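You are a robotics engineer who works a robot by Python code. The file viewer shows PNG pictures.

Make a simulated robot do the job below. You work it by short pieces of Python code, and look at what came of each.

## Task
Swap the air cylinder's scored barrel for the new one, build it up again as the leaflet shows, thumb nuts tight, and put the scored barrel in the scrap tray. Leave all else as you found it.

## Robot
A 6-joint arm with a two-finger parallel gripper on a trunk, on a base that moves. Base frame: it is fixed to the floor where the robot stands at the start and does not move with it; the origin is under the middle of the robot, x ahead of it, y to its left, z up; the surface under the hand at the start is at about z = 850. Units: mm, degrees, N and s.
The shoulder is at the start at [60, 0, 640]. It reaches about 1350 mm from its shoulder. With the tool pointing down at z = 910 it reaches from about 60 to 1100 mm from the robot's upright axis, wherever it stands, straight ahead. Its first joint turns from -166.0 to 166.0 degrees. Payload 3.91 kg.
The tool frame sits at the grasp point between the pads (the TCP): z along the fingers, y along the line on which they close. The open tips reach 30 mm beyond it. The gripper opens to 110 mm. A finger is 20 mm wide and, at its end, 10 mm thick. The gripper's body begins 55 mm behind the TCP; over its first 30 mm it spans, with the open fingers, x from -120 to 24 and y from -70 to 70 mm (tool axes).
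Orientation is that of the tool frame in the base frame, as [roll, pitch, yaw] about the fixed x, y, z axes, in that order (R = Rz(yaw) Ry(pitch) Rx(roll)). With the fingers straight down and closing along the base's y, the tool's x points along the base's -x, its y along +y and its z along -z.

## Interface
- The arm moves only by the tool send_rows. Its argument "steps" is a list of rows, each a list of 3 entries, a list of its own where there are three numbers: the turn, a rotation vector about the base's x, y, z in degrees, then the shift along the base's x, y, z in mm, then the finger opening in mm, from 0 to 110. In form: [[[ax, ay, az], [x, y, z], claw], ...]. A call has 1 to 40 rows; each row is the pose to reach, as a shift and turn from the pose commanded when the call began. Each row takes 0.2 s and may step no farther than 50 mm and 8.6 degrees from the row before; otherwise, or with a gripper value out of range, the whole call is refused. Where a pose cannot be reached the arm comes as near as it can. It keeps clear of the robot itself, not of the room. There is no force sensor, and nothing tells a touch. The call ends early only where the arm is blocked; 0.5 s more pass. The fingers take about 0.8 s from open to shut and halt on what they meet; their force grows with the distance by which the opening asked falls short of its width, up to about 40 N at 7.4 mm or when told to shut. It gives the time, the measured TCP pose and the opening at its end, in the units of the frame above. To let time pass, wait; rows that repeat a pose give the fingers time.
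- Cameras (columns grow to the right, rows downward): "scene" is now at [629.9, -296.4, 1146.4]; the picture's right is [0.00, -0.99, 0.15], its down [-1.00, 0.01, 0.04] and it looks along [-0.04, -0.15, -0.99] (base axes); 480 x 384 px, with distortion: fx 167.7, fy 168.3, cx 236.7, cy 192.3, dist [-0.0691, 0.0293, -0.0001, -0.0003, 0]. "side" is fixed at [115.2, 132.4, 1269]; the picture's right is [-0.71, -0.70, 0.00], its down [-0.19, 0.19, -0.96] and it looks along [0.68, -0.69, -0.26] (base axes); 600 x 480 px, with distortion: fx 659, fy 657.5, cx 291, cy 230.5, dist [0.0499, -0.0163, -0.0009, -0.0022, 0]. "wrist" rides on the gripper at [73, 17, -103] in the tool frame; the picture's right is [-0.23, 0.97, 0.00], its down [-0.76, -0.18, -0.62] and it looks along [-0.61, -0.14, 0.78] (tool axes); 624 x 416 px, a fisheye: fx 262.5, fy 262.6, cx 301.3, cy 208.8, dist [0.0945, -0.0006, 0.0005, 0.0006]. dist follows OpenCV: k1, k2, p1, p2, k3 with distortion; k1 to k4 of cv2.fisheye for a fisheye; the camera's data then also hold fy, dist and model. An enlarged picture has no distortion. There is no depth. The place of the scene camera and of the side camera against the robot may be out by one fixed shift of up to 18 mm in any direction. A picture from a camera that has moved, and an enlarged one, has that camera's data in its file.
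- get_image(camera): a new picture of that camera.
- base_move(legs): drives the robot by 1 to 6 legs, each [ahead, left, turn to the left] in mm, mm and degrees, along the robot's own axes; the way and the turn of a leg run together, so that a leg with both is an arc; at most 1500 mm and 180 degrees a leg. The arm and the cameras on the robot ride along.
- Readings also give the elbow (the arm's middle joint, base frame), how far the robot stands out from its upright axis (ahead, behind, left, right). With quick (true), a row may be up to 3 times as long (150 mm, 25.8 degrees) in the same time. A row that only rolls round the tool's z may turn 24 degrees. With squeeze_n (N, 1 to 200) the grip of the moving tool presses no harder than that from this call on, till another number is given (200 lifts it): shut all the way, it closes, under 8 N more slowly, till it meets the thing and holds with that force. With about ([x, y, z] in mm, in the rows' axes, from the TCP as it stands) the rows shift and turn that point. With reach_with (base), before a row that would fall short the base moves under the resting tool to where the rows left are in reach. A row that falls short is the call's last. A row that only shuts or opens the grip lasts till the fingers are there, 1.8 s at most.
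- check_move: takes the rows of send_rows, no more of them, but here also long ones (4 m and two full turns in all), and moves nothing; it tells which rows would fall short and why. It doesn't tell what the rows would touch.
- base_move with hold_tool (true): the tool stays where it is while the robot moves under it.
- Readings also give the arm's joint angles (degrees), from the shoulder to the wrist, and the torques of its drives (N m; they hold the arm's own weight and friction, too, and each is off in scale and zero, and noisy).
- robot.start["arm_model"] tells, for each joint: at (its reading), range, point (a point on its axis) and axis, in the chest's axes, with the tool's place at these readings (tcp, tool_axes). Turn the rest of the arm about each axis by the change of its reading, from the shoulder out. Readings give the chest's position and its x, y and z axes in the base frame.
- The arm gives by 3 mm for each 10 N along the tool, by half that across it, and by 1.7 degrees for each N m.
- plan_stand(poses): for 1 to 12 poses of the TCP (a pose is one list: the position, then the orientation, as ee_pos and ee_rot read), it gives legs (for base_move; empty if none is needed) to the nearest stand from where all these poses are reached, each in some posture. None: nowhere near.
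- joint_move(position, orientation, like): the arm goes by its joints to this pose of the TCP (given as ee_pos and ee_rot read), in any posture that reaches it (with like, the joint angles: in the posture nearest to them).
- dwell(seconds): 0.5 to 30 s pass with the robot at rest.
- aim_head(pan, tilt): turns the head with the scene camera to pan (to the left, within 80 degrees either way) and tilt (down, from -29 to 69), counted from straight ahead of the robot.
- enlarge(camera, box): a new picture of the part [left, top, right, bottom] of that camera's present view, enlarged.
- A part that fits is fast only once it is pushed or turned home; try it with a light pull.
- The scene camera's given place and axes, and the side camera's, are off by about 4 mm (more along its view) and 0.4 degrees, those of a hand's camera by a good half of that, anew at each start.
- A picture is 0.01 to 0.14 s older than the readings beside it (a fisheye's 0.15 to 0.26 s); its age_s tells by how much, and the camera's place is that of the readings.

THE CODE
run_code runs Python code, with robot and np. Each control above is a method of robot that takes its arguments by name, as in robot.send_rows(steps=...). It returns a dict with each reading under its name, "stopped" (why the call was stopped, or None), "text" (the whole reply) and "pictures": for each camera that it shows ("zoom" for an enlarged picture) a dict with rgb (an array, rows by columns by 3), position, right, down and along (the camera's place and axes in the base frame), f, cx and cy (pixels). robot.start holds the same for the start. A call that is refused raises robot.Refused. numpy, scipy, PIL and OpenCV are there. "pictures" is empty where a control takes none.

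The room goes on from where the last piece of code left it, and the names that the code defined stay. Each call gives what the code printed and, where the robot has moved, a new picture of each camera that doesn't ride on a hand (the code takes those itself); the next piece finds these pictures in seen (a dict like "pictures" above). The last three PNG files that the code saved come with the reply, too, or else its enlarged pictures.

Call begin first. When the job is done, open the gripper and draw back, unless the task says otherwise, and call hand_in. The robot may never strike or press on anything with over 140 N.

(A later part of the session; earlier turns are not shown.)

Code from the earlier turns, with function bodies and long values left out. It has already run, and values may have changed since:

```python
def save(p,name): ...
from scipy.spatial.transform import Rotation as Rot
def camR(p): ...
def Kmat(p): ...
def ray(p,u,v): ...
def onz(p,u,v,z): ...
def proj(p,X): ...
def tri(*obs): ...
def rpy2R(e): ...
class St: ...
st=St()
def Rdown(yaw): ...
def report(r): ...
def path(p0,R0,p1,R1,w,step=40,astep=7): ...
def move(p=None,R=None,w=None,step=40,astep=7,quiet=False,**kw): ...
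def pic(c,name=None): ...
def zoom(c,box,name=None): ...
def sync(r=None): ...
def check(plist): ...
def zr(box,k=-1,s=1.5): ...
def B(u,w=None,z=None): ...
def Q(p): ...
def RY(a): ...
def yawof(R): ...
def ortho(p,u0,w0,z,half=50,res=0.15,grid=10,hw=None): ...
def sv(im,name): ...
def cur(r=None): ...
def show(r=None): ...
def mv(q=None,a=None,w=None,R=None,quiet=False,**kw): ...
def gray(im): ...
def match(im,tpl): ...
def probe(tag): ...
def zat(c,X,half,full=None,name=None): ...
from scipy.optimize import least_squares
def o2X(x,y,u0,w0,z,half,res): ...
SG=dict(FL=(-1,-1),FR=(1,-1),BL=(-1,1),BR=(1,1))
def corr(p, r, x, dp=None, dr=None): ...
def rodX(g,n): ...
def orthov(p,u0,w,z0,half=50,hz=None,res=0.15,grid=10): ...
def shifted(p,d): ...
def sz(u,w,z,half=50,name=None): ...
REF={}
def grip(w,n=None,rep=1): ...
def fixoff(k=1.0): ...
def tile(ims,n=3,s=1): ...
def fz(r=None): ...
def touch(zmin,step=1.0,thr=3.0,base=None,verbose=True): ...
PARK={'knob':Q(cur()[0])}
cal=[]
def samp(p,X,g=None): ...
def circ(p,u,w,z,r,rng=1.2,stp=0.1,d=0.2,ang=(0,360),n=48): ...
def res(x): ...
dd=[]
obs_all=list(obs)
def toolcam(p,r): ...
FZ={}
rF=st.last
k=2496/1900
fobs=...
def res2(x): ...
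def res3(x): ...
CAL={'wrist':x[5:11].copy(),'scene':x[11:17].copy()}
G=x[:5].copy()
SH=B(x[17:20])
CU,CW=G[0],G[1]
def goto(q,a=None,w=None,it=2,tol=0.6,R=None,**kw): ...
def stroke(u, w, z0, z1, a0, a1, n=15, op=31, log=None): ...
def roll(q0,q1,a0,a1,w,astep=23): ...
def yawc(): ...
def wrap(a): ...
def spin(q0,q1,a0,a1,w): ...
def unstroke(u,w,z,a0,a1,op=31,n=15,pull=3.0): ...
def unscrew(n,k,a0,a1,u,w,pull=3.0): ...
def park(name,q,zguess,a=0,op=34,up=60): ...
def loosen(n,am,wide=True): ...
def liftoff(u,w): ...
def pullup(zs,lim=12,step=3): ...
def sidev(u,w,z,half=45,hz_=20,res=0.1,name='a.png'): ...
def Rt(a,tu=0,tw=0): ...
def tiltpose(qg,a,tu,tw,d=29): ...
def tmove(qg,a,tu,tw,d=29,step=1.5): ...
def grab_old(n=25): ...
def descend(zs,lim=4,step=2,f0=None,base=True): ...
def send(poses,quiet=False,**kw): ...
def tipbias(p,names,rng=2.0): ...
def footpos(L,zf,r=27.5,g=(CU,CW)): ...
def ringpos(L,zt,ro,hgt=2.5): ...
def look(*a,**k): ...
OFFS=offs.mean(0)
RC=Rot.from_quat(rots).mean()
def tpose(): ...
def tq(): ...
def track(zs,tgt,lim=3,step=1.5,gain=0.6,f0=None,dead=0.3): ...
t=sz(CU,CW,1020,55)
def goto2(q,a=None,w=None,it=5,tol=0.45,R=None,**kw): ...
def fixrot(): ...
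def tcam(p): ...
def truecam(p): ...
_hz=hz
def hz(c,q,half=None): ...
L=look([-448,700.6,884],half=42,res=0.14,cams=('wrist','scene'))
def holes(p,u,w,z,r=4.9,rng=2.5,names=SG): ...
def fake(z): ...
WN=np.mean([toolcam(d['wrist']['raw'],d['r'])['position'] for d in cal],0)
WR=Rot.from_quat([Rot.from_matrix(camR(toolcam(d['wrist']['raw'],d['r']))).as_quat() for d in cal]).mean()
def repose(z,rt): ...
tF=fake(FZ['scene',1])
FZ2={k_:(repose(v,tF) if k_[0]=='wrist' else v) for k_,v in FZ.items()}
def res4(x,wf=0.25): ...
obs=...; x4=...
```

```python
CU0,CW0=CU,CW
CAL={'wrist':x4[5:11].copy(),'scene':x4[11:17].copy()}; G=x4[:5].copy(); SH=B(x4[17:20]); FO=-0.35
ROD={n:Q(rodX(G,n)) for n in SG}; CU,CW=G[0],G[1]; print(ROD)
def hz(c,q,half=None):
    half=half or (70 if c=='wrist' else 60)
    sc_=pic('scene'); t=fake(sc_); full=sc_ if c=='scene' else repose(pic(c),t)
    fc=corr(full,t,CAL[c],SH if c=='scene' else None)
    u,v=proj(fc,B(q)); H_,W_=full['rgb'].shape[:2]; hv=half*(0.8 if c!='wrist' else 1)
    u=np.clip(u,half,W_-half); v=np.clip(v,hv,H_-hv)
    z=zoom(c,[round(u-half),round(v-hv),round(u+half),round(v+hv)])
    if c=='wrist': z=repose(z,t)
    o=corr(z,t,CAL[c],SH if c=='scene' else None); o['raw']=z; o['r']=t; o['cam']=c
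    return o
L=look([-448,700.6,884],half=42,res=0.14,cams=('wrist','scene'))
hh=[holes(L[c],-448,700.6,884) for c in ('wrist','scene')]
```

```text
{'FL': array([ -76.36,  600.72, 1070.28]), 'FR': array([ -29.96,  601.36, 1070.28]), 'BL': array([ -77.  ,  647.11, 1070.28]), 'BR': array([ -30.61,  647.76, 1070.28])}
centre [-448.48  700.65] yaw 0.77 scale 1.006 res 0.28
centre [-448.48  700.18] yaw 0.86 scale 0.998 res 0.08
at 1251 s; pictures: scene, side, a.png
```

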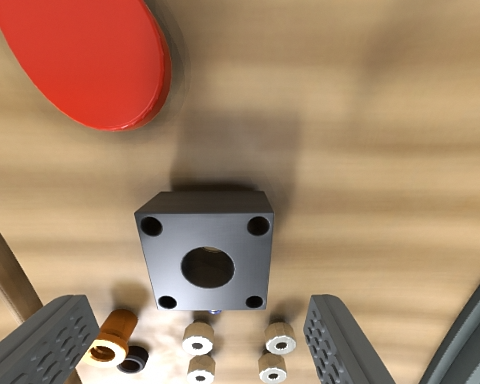

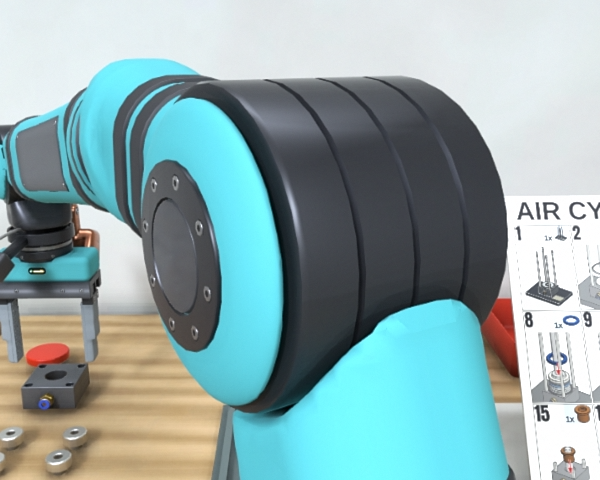

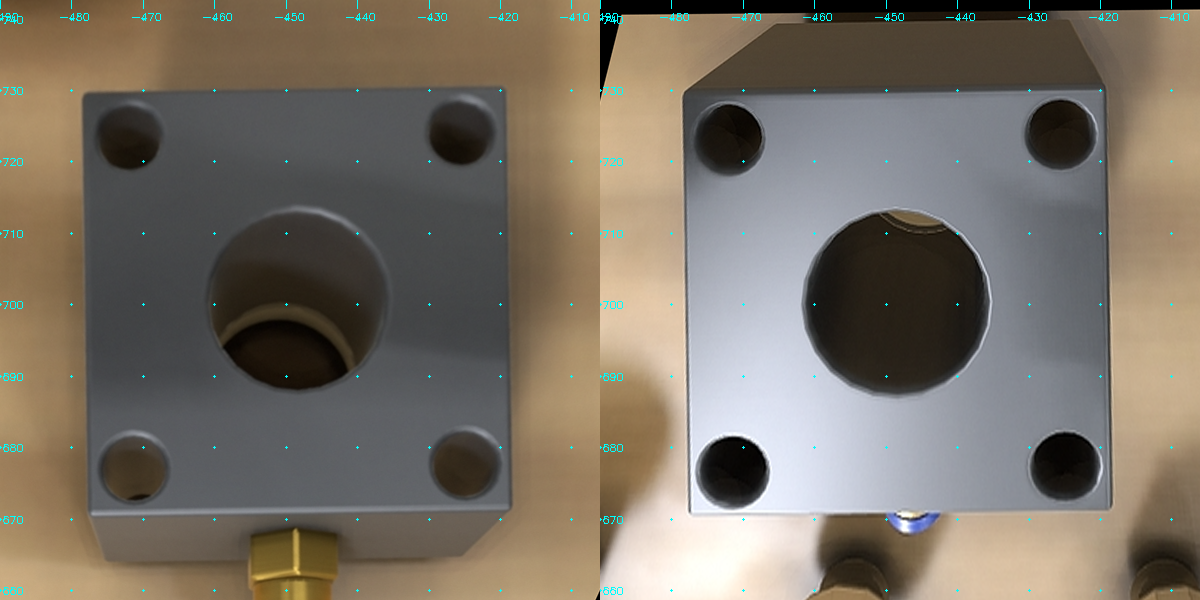

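```python
fixrot(); goto2([-448.5,700.1,895],0.8,74,step=8); grip(0,30); print('grip',tq())
mv([-448.5,700.1,915],step=4,quiet=True); mv([-448.5,700.1,1165],step=30,quiet=True); goto2([CU,CW-0.3,1160],0.8,step=30); fixrot(); goto2([CU,CW-0.3,1160],0.8)
t=tq(); ZC=884.3-895   # cap top relative to TCP
L=look([CU,CW,t[2]+ZC],half=42,res=0.15)
c1=holes(L['wrist'],CU,CW,t[2]+ZC,names=('FL','FR')); c2=holes(L['scene'],CU,CW,t[2]+ZC,names=('BL','BR')); print(t)
```

```text
true [-448.82  700.05  895.01] yaw 0.87 tilt [ 0.09 -0.1 ] w 74.5
q [-448.38  699.26  894.3 ] cmd [-448.5  700.1  895. ] yaw 0.8 tilt(u,w) [-0.1 -0.1] w 59.5
grip [-448.69  700.18  895.66]
true [ -53.08  624.8  1160.21] yaw 0.87 tilt [0.03 0.06] w 59.5
true [ -54.5   624.09 1159.82] yaw 0.86 tilt [0.04 0.05] w 59.5
centre [-54.88 623.88] yaw 0.87 scale 0.989 res 0.0
centre [-54.57 625.49] yaw 0.63 scale 0.976 res 0.0
[ -54.5   624.09 1159.82]
at 1266 s; pictures: scene, side, a.png
```

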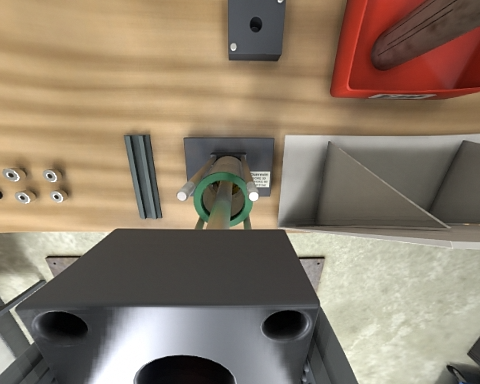

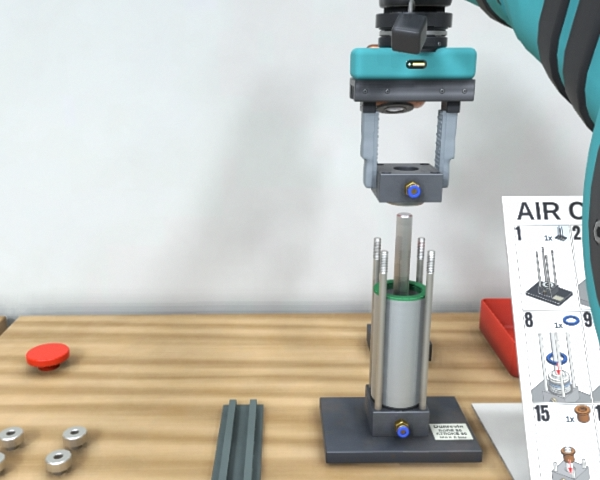

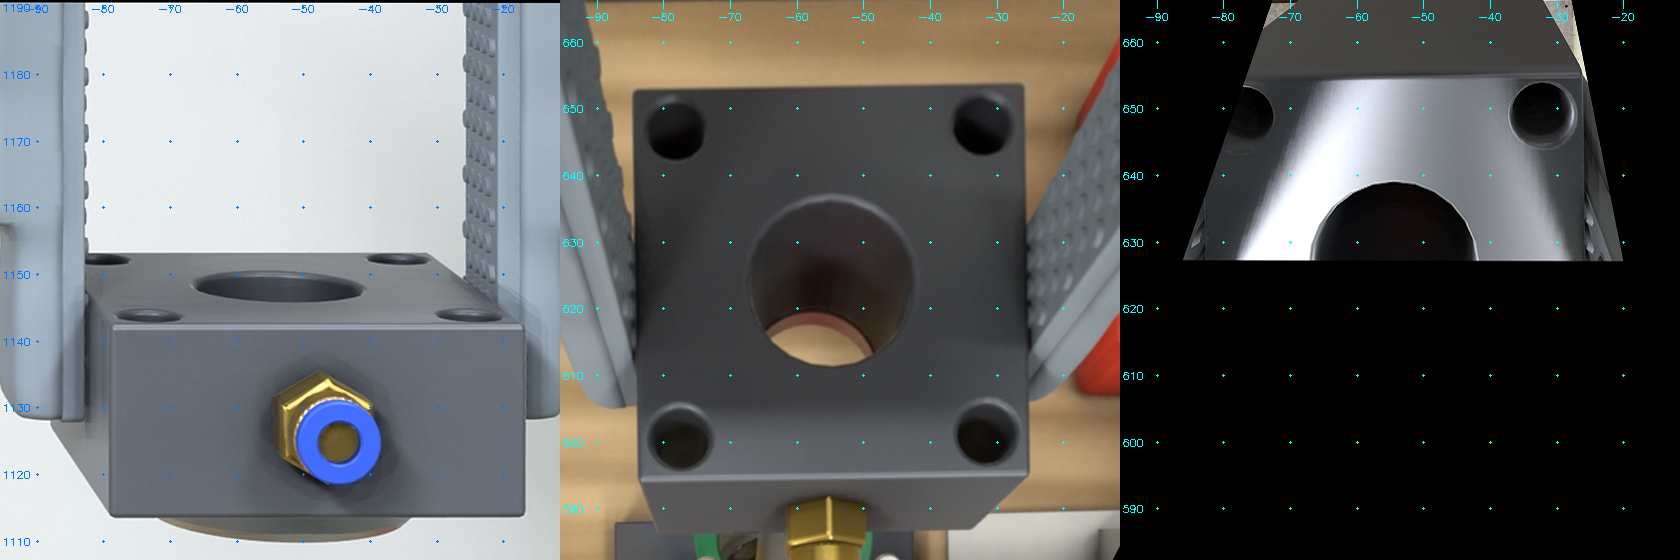

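```python
TGT=np.array([CU+0.2,CW-0.2])
goto2([TGT[0],TGT[1],1112.5],0.8,step=6,it=6,tol=0.35)
i0=sidev(CU0,CW0,1070,42,22,0.14,None); f0=fz()
ok=track([1110.5,1109,1107.5,1106,1104,1101,1097,1092,1085,1078,1072],TGT,lim=4.5,f0=f0)
i1=sidev(CU0,CW0,1030,42,22,0.14,None); sv(tile([i0,i1],2),'a.png')
```

```text
true [ -52.8   624.65 1112.23] yaw 0.87 tilt [0.03 0.04] w 59.5
[(1110.5, 1110.5, 1.7, -0.2, -0.4), (1109.0, 1108.2, 2.1, -0.2, -0.3), (1107.5, 1107.0, 1.3, -0.2, -0.7), (1106.0, 1105.9, 1.3, 0.1, -0.0), (1104.0, 1103.7, 1.9, -0.0, -0.3), (1101.0, 1100.9, 2.6, -0.7, 0.0), (1097.0, 1097.5, 3.1, -0.8, 0.1), (1092.0, 1092.6, 3.0, 0.1, 0.1), (1085.0, 1085.1, 3.3, 0.5, 0.1), (1078.0, 1078.0, 3.1, 0.4, 0.2), (1072.0, 1071.8, 3.8, -0.5, 0.1)]
at 1283 s; pictures: scene, side, a.png
```

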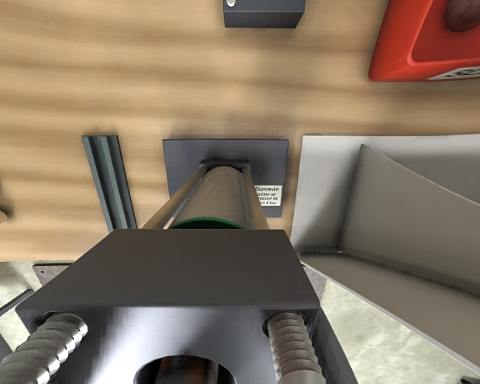

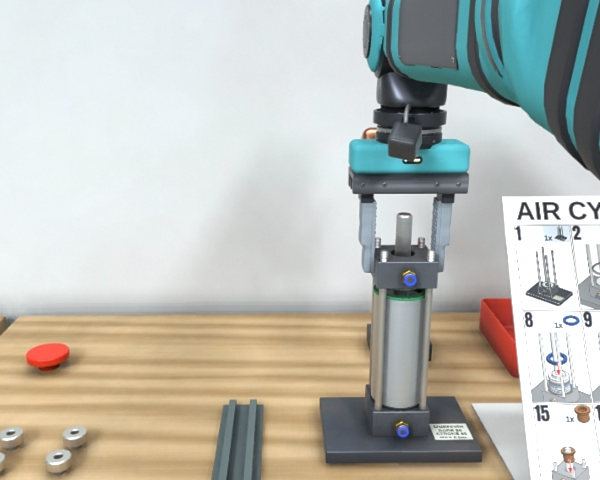

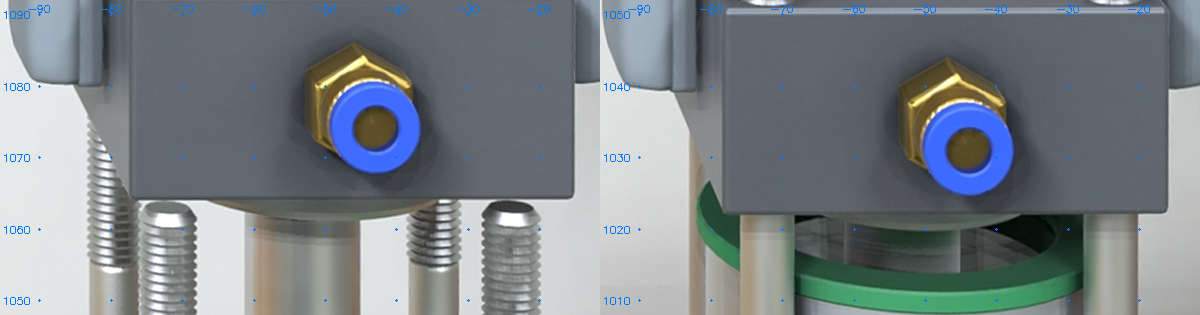

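```python
f0=fz()
ok=track([1069,1067,1065.5,1064,1063,1062,1061,1060,1059,1058],TGT,lim=5,f0=f0,step=1)
mv(Q(st.p)+[0,0,1.2],quiet=True); grip(74,None,2); mv([CU,CW,1125],step=10)
t=sz(-54,623,1055,55); t2=sz(-54,623,1030,55)
sv(tile([orthov(x_,-54,593.4,1045,half=42,hz=30,res=0.13) for x_ in (REF['nonuts'],t,t2)],3),'a.png')
```

```text
[(1069.0, 1068.5, -2.1, -0.7, -0.2), (1067.0, 1066.4, -1.7, -0.7, -0.0), (1065.5, 1065.6, -1.2, 0.1, 0.1), (1064.0, 1065.7, -0.1, 0.0, 0.1), (1063.0, 1064.5, 2.2, -0.0, 0.2), (1062.0, 1062.1, -0.4, 0.0, 0.1), (1061.0, 1061.5, 0.3, -0.0, 0.2), (1060.0, 1061.5, 0.8, -0.0, 0.2), (1059.0, 1061.4, 2.8, -0.0, 0.1), (1058.0, 1061.3, 4.8, -0.5, 0.1)]
q [ -52.26  625.58 1058.4 ] cmd [ -52.01  625.06 1059.2 ] yaw 0.9 tilt(u,w) [ 0.  -0.2] w 74.7
q [ -54.94  624.45 1125.3 ] cmd [ -53.48  624.24 1125.  ] yaw 0.9 tilt(u,w) [ 0.  -0.2] w 74.7
at 1292 s; pictures: scene, side, a.png
```

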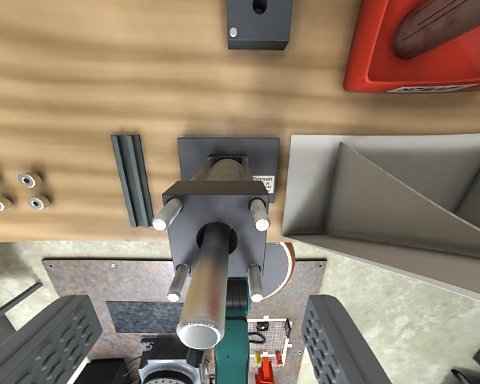

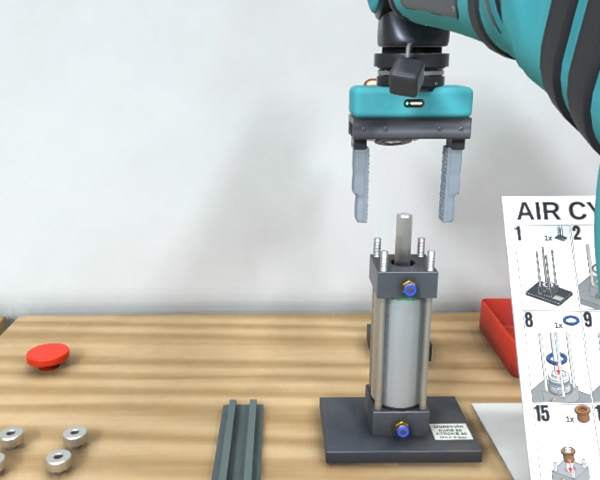

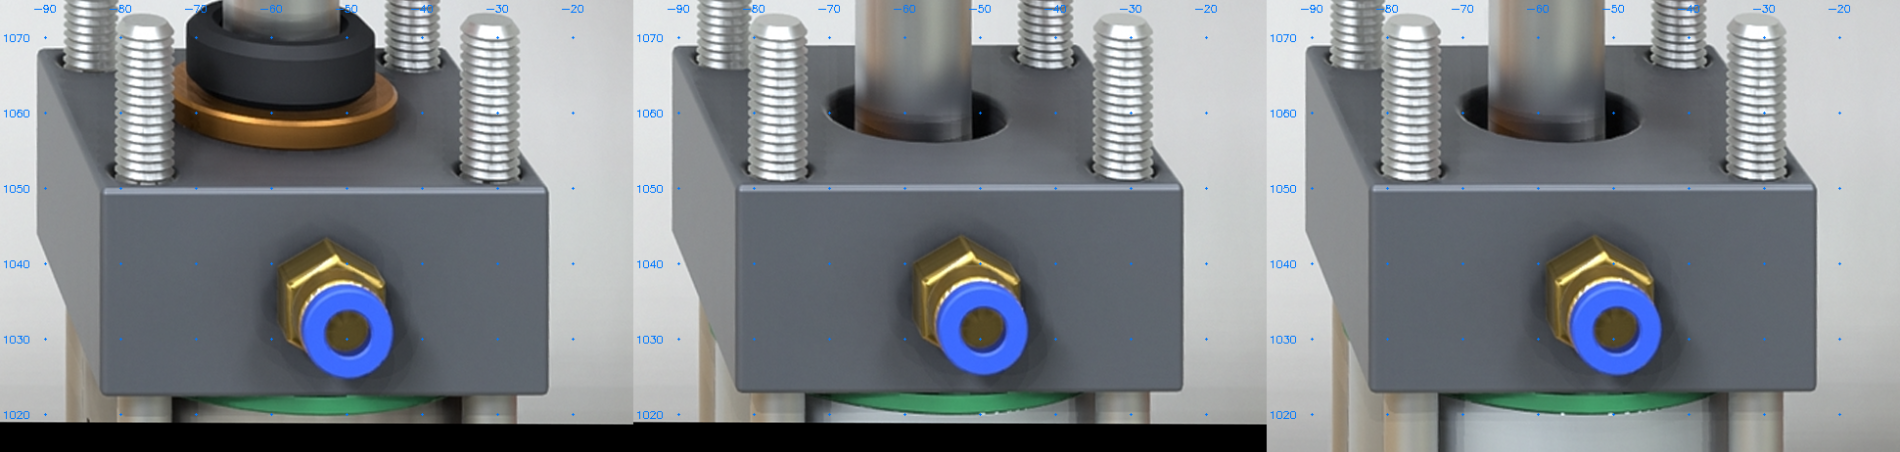

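```python
def locate(q,r,half=25,rng=2.5,name='a.png',ang=(0,360),res=0.1):
    L=look(q,half=half,res=res,cams=('wrist','scene'),name=name); P=[]
    for c in ('wrist','scene'):
        cc,s_=circ(L[c],*q,r,rng,0.1,ang=ang); P.append((cc,L[c])); print(' ',c,cc,round(s_,1))
    X,e=tri(*[(p,*proj(p,B(cc))) for cc,p in P]); print('  tri',Q(X),e); return Q(X)
goto2([CU,CW,1150],0,44,step=15)
RT=locate([CU,CW,1102.2],6.6,half=14,res=0.06,name='b.png')
mv([-530,611,1150],0,44,quiet=True); goto2([-530,611,935],0,44,step=30)
BU=locate([-530,612,873.3],15.6,half=22,res=0.08)
```

```text
true [ -52.95  624.46 1149.19] yaw 0.19 tilt [-0.02 -0.09] w 43.7
  wrist [ -53.78  624.04 1102.2 ] 7.4
  scene [ -53.78  624.24 1102.2 ] 10.1
  tri [ -53.79  624.1  1102.08] [0.0, 0.0]
true [-529.6   610.82  934.84] yaw 0.20 tilt [ 0.01 -0.05] w 43.7
  wrist [-530.7  612.4  873.3] 6.5
  scene [-530.9  610.8  873.3] 12.5
  tri [-530.74  611.84  874.51] [0.1, 0.1]
at 1306 s; pictures: scene, side, b.png, a.png
```

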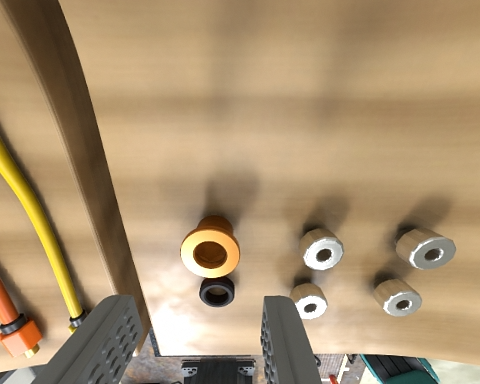

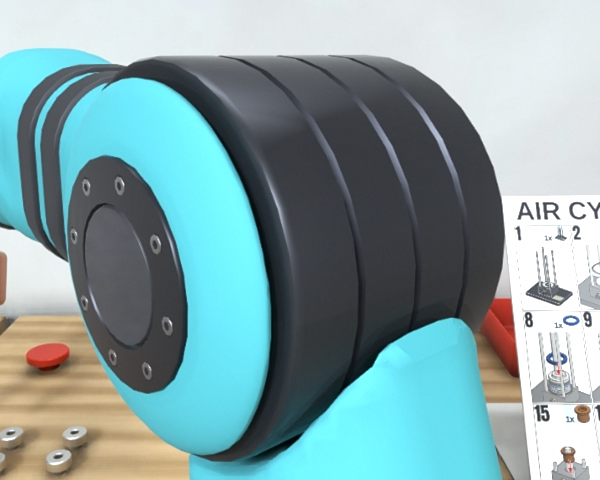

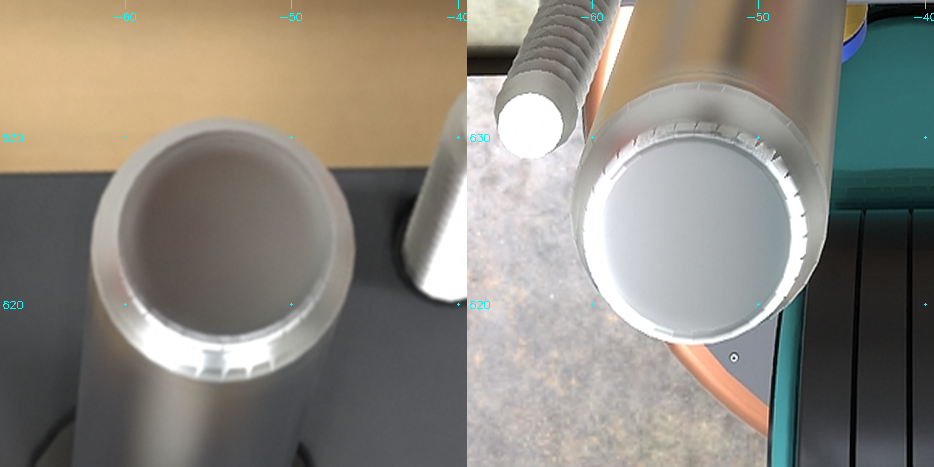

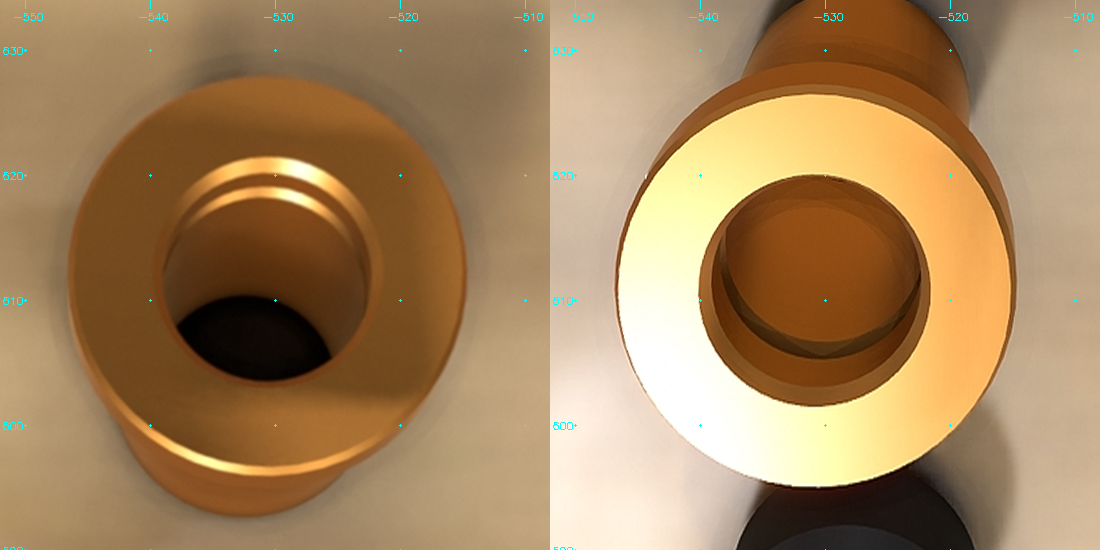

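```python
goto2([BU[0],BU[1]-0.3,900],0,42,step=8); grip(0,30); tg=tq(); print('grip',tg)
mv([BU[0],BU[1],920],step=4,quiet=True); mv([BU[0],BU[1],1170],step=30,quiet=True); goto2([RT[0],RT[1]-0.3,1156],0,step=30,it=6,tol=0.35)
t=tq(); zt=t[2]+BU[2]-tg[2]
X=locate([t[0],t[1],zt],15.6,half=22,res=0.09); print('in hand',X-t)
_=sidev(CU0,CW0,1115,30,25,0.08,'b.png')
```

```text
true [-530.51  611.59  900.6 ] yaw 0.20 tilt [ 0.03 -0.09] w 41.7
q [-529.84  612.85  900.6 ] cmd [-530.74  611.54  900.  ] yaw 0.2 tilt(u,w) [ 0.1 -0.2] w 30.8
grip [-530.63  611.27  900.64]
true [ -53.89  623.7  1155.5 ] yaw 0.20 tilt [ 0.11 -0.25] w 30.8
  wrist [ -53.89  624.4  1129.37] 8.8
  scene [ -54.09  623.6  1129.37] 9.9
  tri [ -53.96  624.2  1129.73] [0.0, 0.0]
in hand [ -0.06   0.5  -25.76]
at 1322 s; pictures: scene, side, a.png, b.png
```

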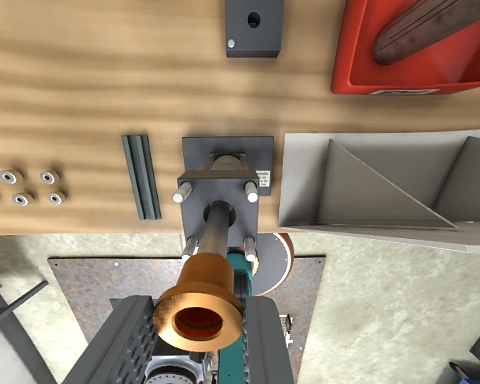

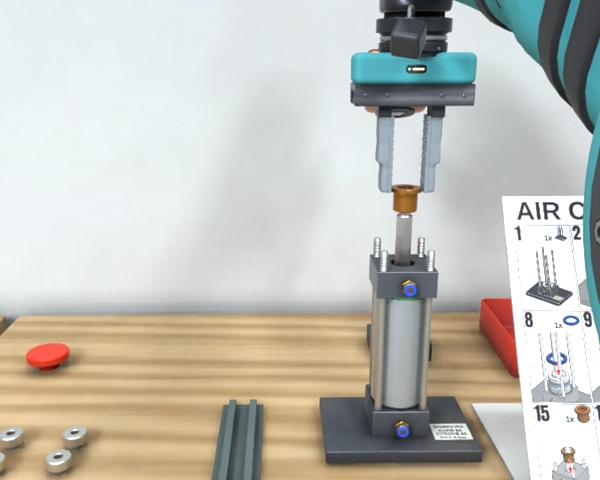

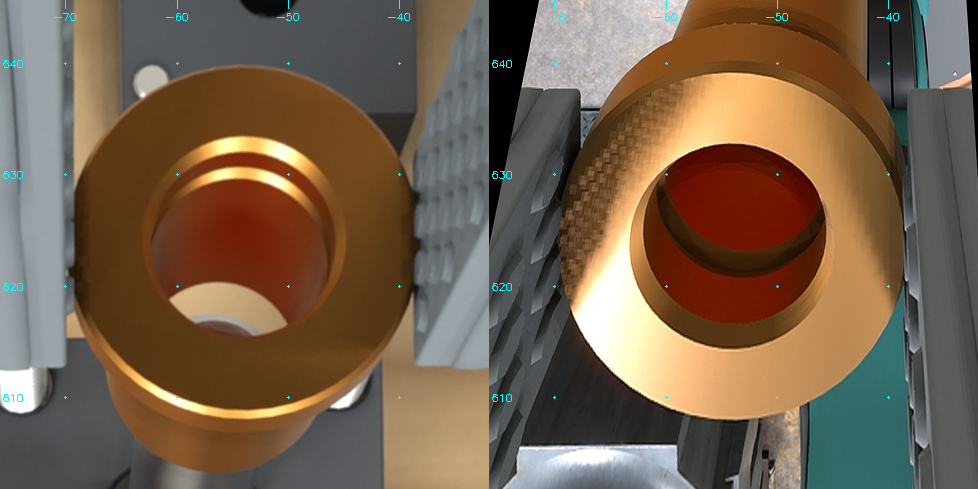

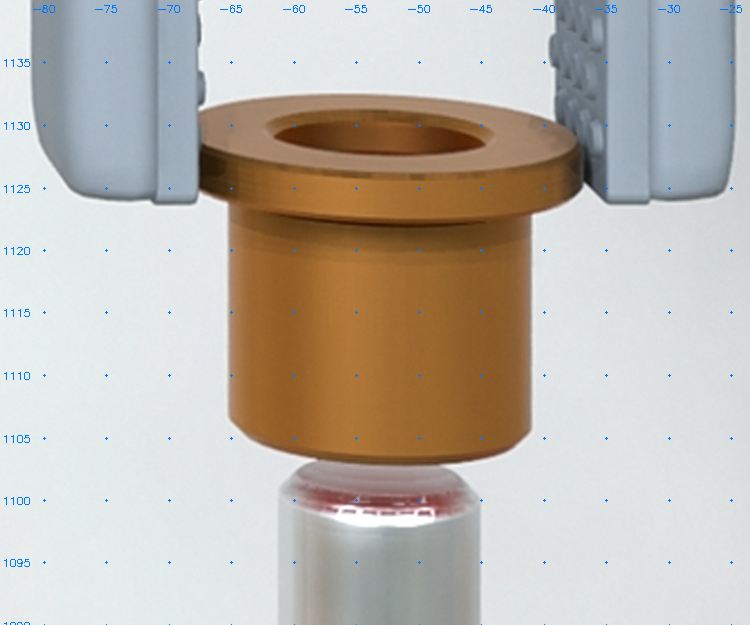

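```python
TGT=np.array([RT[0]+0.06,RT[1]-0.5]); f0=fz()
ok=track([1153,1151.5,1150,1148.5,1147,1144,1140,1134,1126,1118,1110,1103],TGT,lim=4,f0=f0,step=2)
ims=[sidev(CU0,CW0,1065,30,25,0.1,None)]
if ok:
    f0=fz(); ok=track([1100.5,1099,1097.5,1095,1091,1087,1083,1081,1080,1079,1078],TGT+[0.1,0.2],lim=4.5,f0=f0,step=1.5)
    ims.append(sidev(CU0,CW0,1060,30,25,0.1,None))
sv(tile(ims,2),'a.png')
```

```text
[(1153.0, 1153.4, 0.5, -0.2, 0.3), (1151.5, 1152.6, -0.3, -1.2, 0.0), (1150.0, 1150.8, -1.1, -1.2, 0.6), (1148.5, 1149.3, -0.9, -0.2, 0.0), (1147.0, 1146.8, 0.1, 0.6, -0.4), (1144.0, 1144.0, 0.3, 0.6, 0.6), (1140.0, 1139.8, -0.2, 0.5, -0.2), (1134.0, 1135.0, 0.6, -0.4, 0.2), (1126.0, 1127.3, 0.8, -0.4, 0.9), (1118.0, 1117.6, 0.2, 0.4, 0.4), (1110.0, 1109.9, 1.0, 0.4, 0.5), (1103.0, 1103.1, 0.0, 0.3, -0.5)]
BLOCKED [(1100.5, 1101.0, 0.2, -0.7, -0.5), (1099.0, 1099.4, 1.0, 0.5, -0.6), (1097.5, 1097.8, 0.2, 0.5, -0.0), (1095.0, 1094.8, 0.2, -0.4, 0.0), (1091.0, 1091.4, 0.4, -0.3, 0.1), (1087.0, 1088.2, 0.1, -0.3, -0.0), (1083.0, 1083.9, 0.8, -0.3, -0.7), (1081.0, 1080.9, 0.5, 0.5, 0.1), (1080.0, 1080.2, 2.2, -1.1, 0.9), (1079.0, 1080.1, 4.0, -1.0, 0.4), (1078.0, 1079.9, 7.9, -0.8, 0.1)]
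at 1341 s; pictures: scene, side, a.png
```

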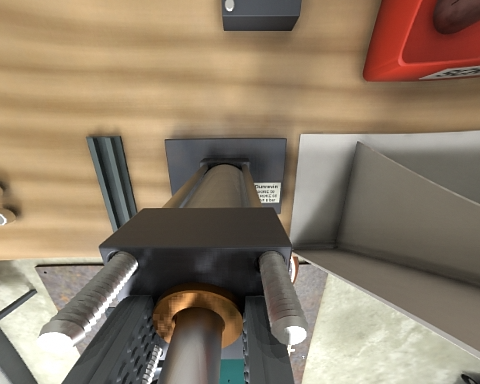

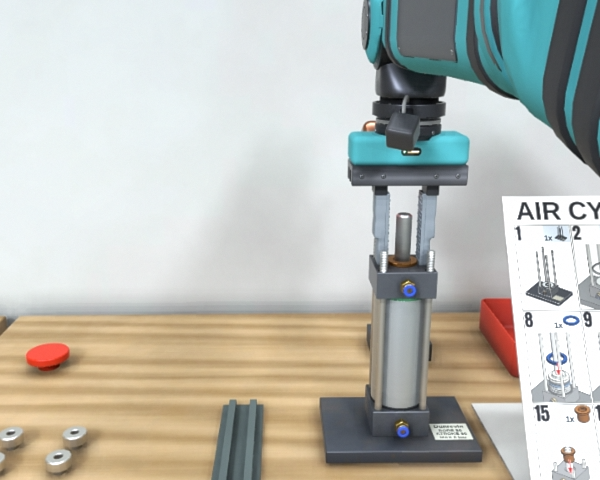

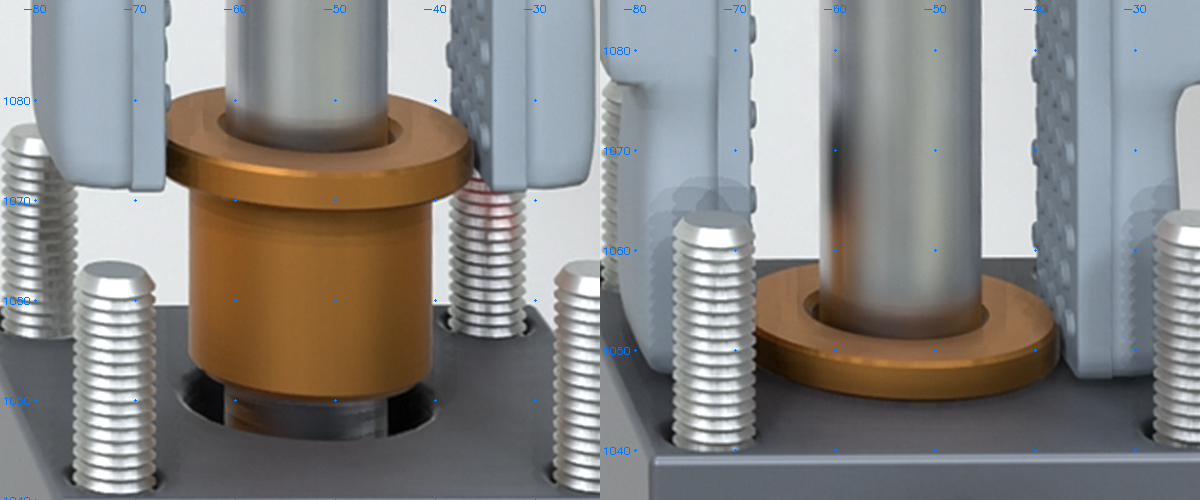

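```python
mv(Q(st.p)+[0,0,2.0],quiet=True); grip(42,None,2); mv([CU,CW,1110],step=8,quiet=True); goto2([CU,CW,1150],0,40,step=15)
RT=locate([CU,CW,1102.2],6.6,half=14,res=0.06,name='b.png')
_=sidev(CU0,CW0,1058,36,20,0.1,'c.png')
mv([-531,560,1150],0,38,quiet=True); goto2([-531,560,920],0,38,step=30)
WP=locate([-532,561,860.5],9.2,half=20,res=0.08)
```

```text
q [ -54.73  623.1  1078.9 ] cmd [ -52.1   622.38 1080.  ] yaw 0.2 tilt(u,w) [0.1 0. ] w 41.8
true [ -53.05  624.28 1149.61] yaw 0.20 tilt [0.1  0.21] w 40.5
  wrist [ -53.68  624.14 1102.2 ] 7.5
  scene [ -53.78  624.24 1102.2 ] 10.1
  tri [ -53.73  624.17 1102.15] [0.1, 0.1]
true [-530.91  560.67  920.66] yaw 0.14 tilt [0.12 0.1 ] w 38.6
  wrist [-530.7  561.5  860.5] 4.6
  scene [-530.4  562.7  860.5] 7.1
  tri [-530.58  561.92  859.56] [0.0, 0.0]
at 1357 s; pictures: scene, side, b.png, c.png, a.png
```

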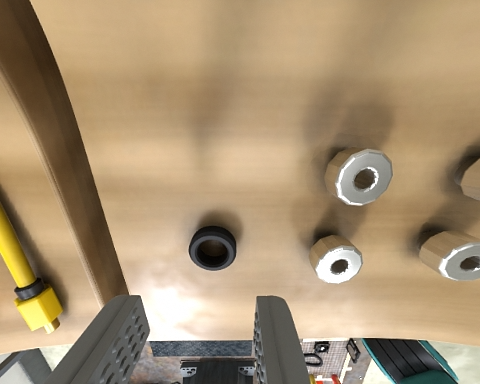

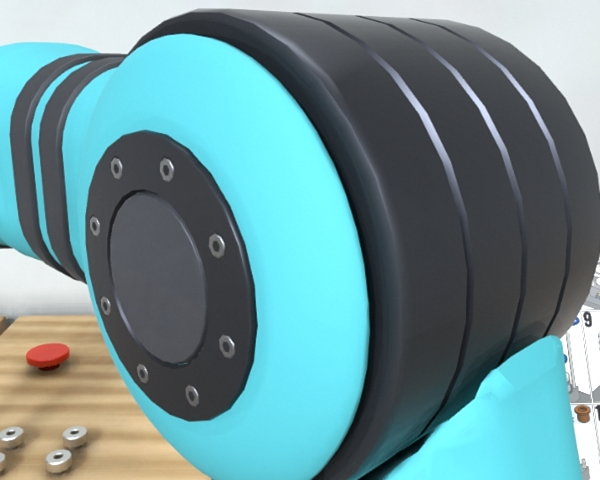

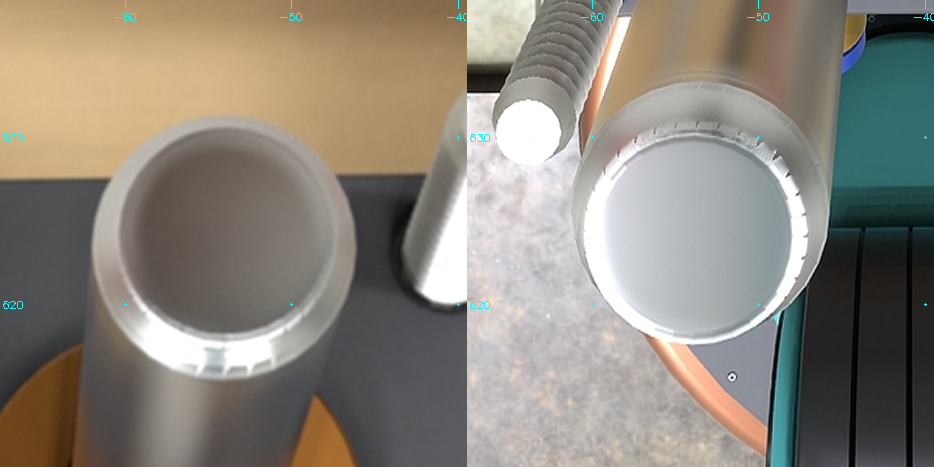

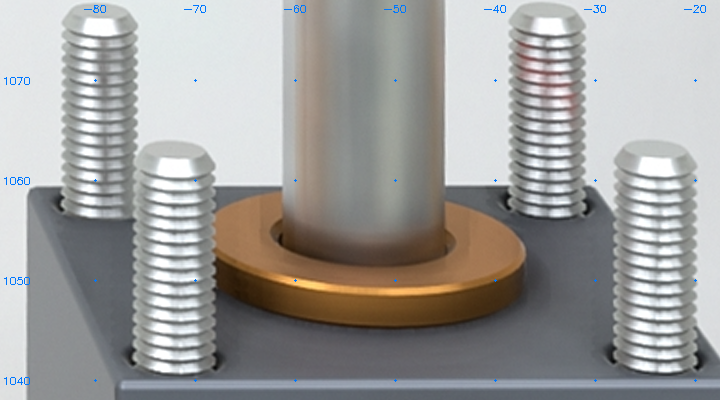

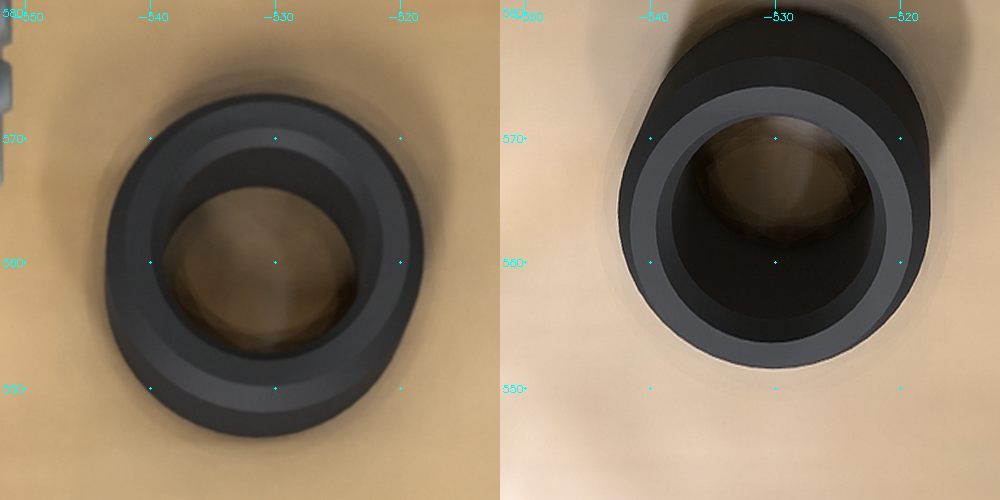

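```python
goto2([WP[0],WP[1]-0.3,883.2],0,36,step=6); grip(0,22); tg=tq(); print('grip',tg)
mv([WP[0],WP[1],905],step=4,quiet=True); mv([WP[0],WP[1],1160],step=30,quiet=True); mv([RT[0],RT[1]-0.3,1160],step=30,quiet=True); goto2([RT[0],RT[1]-0.3,1139],0,step=6,it=6,tol=0.35)
t=tq(); zt=t[2]+WP[2]-tg[2]
X=locate([t[0],t[1],zt],9.2,half=20,res=0.09); print('in hand',X-t); IH=X-t
_=sidev(CU0,CW0,1108,30,20,0.08,'b.png')
```

```text
true [-531.6   561.35  883.04] yaw 0.13 tilt [0.2  0.03] w 36.3
q [-531.53  561.23  883.2 ] cmd [-530.58  561.62  883.2 ] yaw 0.2 tilt(u,w) [0.3 0. ] w 25.0
grip [-531.36  561.39  883.17]
true [ -53.64  624.02 1138.47] yaw 0.13 tilt [ 0.28 -0.15] w 24.4
  wrist [ -53.34  626.22 1114.86] 5.2
  scene [ -54.64  622.32 1114.86] 5.6
  tri [ -53.78  625.27 1116.55] [0.2, 0.2]
in hand [ -0.14   1.25 -21.92]
at 1375 s; pictures: scene, side, a.png, b.png
```

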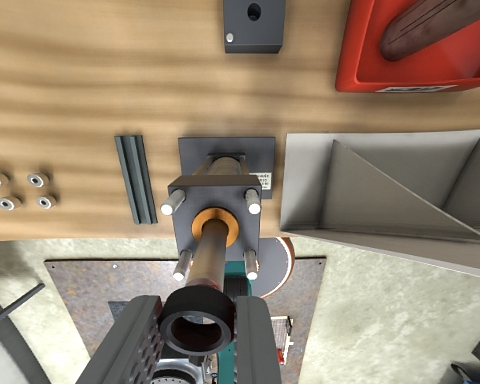

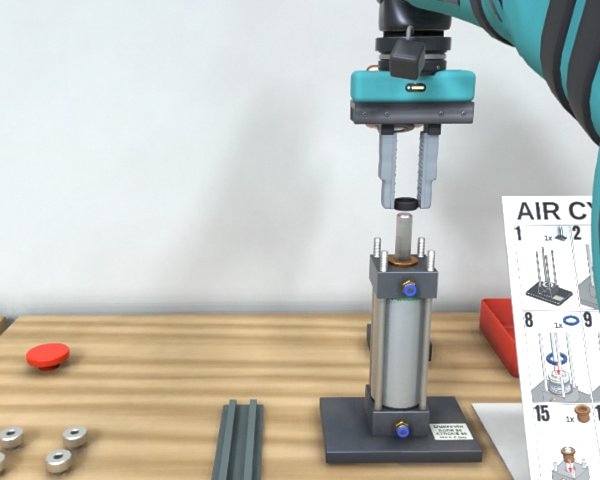

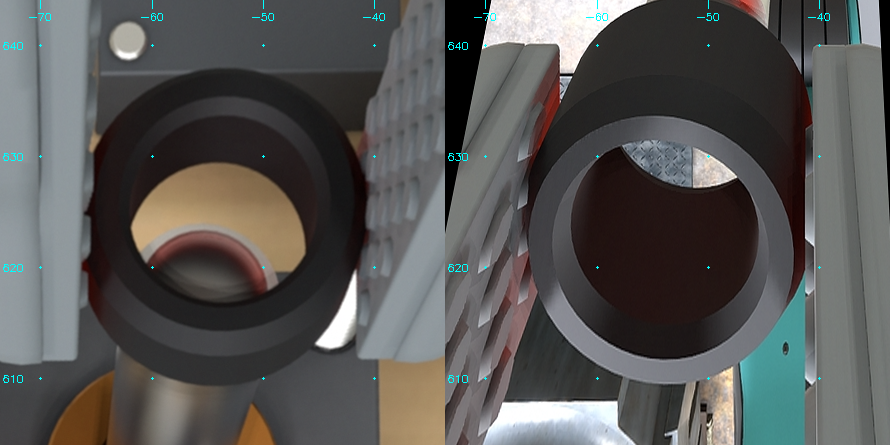

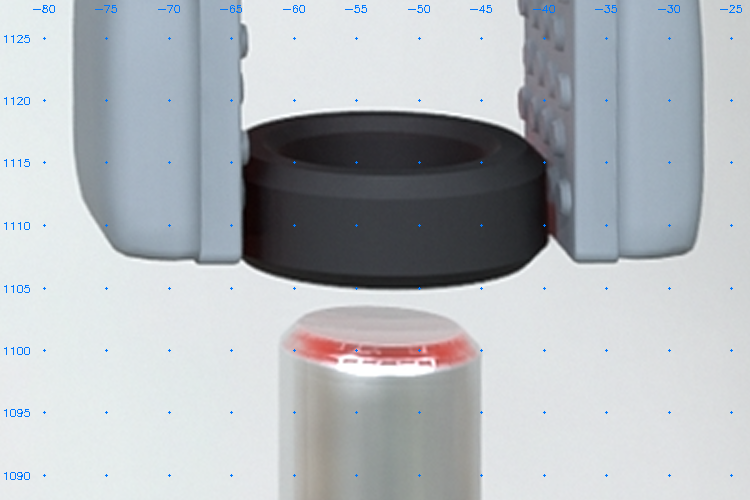

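```python
TGT=RT[:2]-IH[:2]+[0,0.1]; goto2([TGT[0],TGT[1],1135.5],0,step=2,it=5,tol=0.4); f0=fz()
ok=track([1134,1132.5,1131,1129.5,1128,1126,1123,1118,1111,1104,1097,1091],TGT,lim=4,f0=f0,step=2)
if ok:
    f0=fz(); ok=track([1088,1086,1085,1084,1083,1082,1081],TGT,lim=3.5,f0=f0,step=1)
    i0=sidev(CU0,CW0,1060,36,20,0.12,None)
    if tq()[2]<1086.5:
        mv(Q(st.p)+[0,0,1.5],quiet=True); grip(36,None,2); mv([CU,CW,1110],step=6,quiet=True); mv([CU,CW,1150],quiet=True)
    t=sz(-54,623,1055,55)
    sv(tile([i0]+[orthov(x_,CU0,CW0,1060,half=36,hz=20,res=0.12) for x_ in (REF['nonuts'],t)],3),'a.png')
```

```text
true [ -53.57  622.95 1135.27] yaw 0.13 tilt [ 0.28 -0.15] w 24.4
[(1134.0, 1134.1, 0.7, -1.0, -0.6), (1132.5, 1131.6, 1.1, -0.0, 0.0), (1131.0, 1131.1, 2.9, 0.1, 0.6), (1129.5, 1129.7, 0.6, 0.5, 0.3), (1128.0, 1128.1, 0.9, 0.5, -0.1), (1126.0, 1126.7, -0.0, -0.5, 0.1), (1123.0, 1124.2, -0.1, 0.3, 0.6), (1118.0, 1118.2, 0.5, -0.7, -0.3), (1111.0, 1111.4, 0.9, 0.3, 0.1), (1104.0, 1104.0, 0.6, 0.2, -0.1), (1097.0, 1096.2, 1.1, 0.2, 0.6), (1091.0, 1090.5, 0.9, 0.1, -0.7)]
BLOCKED [(1088.0, 1087.9, -0.6, 0.1, -0.4), (1086.0, 1086.1, 0.0, 0.1, -0.6), (1085.0, 1085.9, 3.2, -0.7, -0.3), (1084.0, 1085.8, 5.5, -0.6, -0.1)]
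q [ -53.25  623.03 1084.9 ] cmd [ -52.65  623.08 1085.5 ] yaw 0.2 tilt(u,w) [ 0.2 -0.2] w 35.6
at 1393 s; pictures: scene, side, a.png
```

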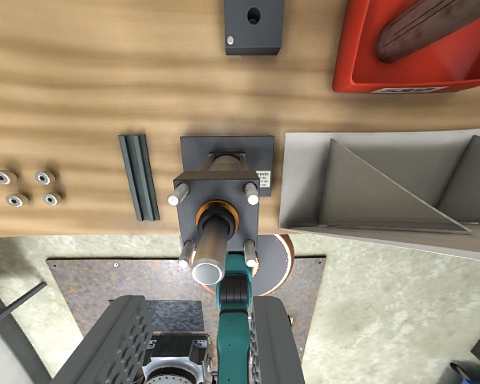

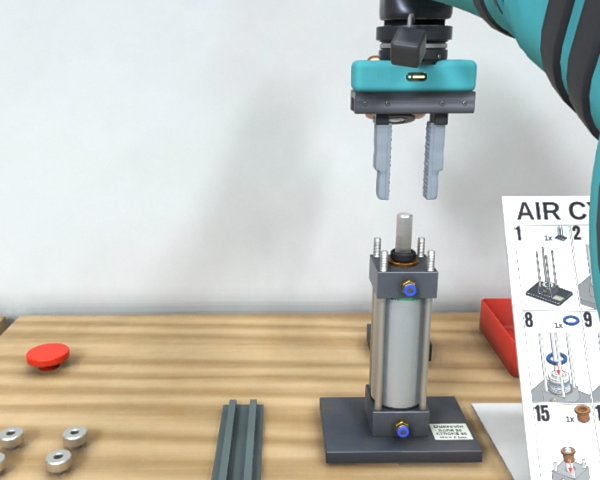

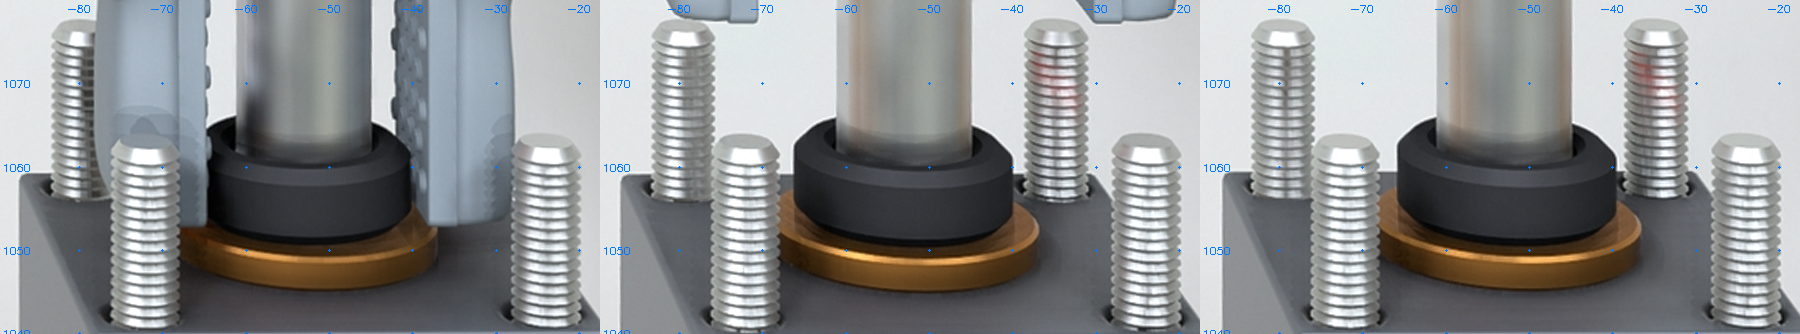

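```python
def nutpose(q,name='a.png',rng=3.5):
    L=look(q,half=20,res=0.09,cams=('wrist','scene'),name=name); P=[]
    for c in ('wrist','scene'):
        best=None
        for r_ in (5.0,5.3,5.6):
            cc,s_=circ(L[c],*q,r_,rng,0.12)
            if best is None or s_>best[1]: best=(cc,s_,r_)
        P.append((best[0],L[c])); print(' ',c,best)
    X,e=tri(*[(p,*proj(p,B(cc))) for cc,p in P]); X=Q(X); print('  tri',X,e)
    p=L['scene']; cc=P[1][0]; sc_=[]
    for th0 in np.arange(-15,15,1.5):
        b=0
        for ap in (10.6,10.8,11.0,11.2,11.4):
            n_=np.radians(th0+30*np.arange(12)); N=np.c_[np.cos(n_),np.sin(n_),0*n_]; T=np.c_[-np.sin(n_),np.cos(n_),0*n_]
            pts=lambda a_: (cc+N[:,None,:]*a_+T[:,None,:]*np.linspace(-2.6,2.6,7)[None,:,None])
            b=max(b,np.sqrt(np.linalg.norm(samp(p,B(pts(ap-0.12)))-samp(p,B(pts(ap+0.12))),axis=-1)+2).mean())
        sc_.append((b,th0))
    th=max(sc_)[1]; print('  flats at',th); return X,th
def picknut(name):
    q=PARK[name]; mv([Q(st.p)[0],Q(st.p)[1],1150],quiet=True); mv([q[0],q[1],1150],0,36,quiet=True); goto2([q[0],q[1],925],0,36,step=30,it=2)
    X,th=nutpose([q[0],q[1]+0.5,868.3])
    assert abs(X[2]-868.3)<2.0 and np.linalg.norm(X[:2]-q[:2])<4.5
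    goto2([X[0],X[1],890],th,33,step=7,it=5,tol=0.35); grip(0,22); tg=tq(); print('grip',tg,X-tg)
    mv([X[0],X[1],910],step=4,quiet=True); mv([X[0],X[1],1160],step=30,quiet=True); return X[2]-tg[2]
def overrod(n,a,dz):
    u,w=ROD[n][:2]; mv([u,w,1160],a,quiet=True); goto2([u,w,1114],a,step=10,it=4,tol=0.5)
    t=tq(); X,th=nutpose([t[0],t[1],t[2]+dz],'b.png',rng=2.0); print('in hand',X-t)
    _=sidev(u+0.8,w,1075,24,16,0.08,'c.png'); return X-t
dz=picknut('nFR'); IH=overrod('FR',90,dz)
```

```text
true [-399.91  563.4   924.94] yaw 0.15 tilt [ 0.2  -0.21] w 35.6
  wrist (array([-400.56,  562.88,  868.3 ]), 7.076841831207275, 5.0)
  scene (array([-400.68,  563.36,  868.3 ]), 11.257330894470215, 5.0)
  tri [-400.64  563.04  867.98] [0.1, 0.1]
  flats at 6.0
true [-401.55  563.97  890.04] yaw 5.75 tilt [ 0.36 -0.18] w 32.7
q [-400.15  563.92  889.6 ] cmd [-400.64  563.04  890.  ] yaw 5.8 tilt(u,w) [-0.01  0.1 ] w 22.3
grip [-400.96  563.76  889.4 ] [  0.33  -0.72 -21.42]
true [ -30.32  601.09 1113.15] yaw 89.91 tilt [-0.03 -0.13] w 22.3
  wrist (array([ -29.08,  600.65, 1091.73]), 7.496044635772705, 5.0)
  scene (array([ -28.6 ,  600.53, 1091.73]), 7.730146884918213, 5.0)
  tri [ -28.97  600.58 1091.92] [0.0, 0.0]
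  flats at 6.0
in hand [  1.35  -0.51 -21.23]
at 1416 s; pictures: scene, side, a.png, b.png, c.png
```

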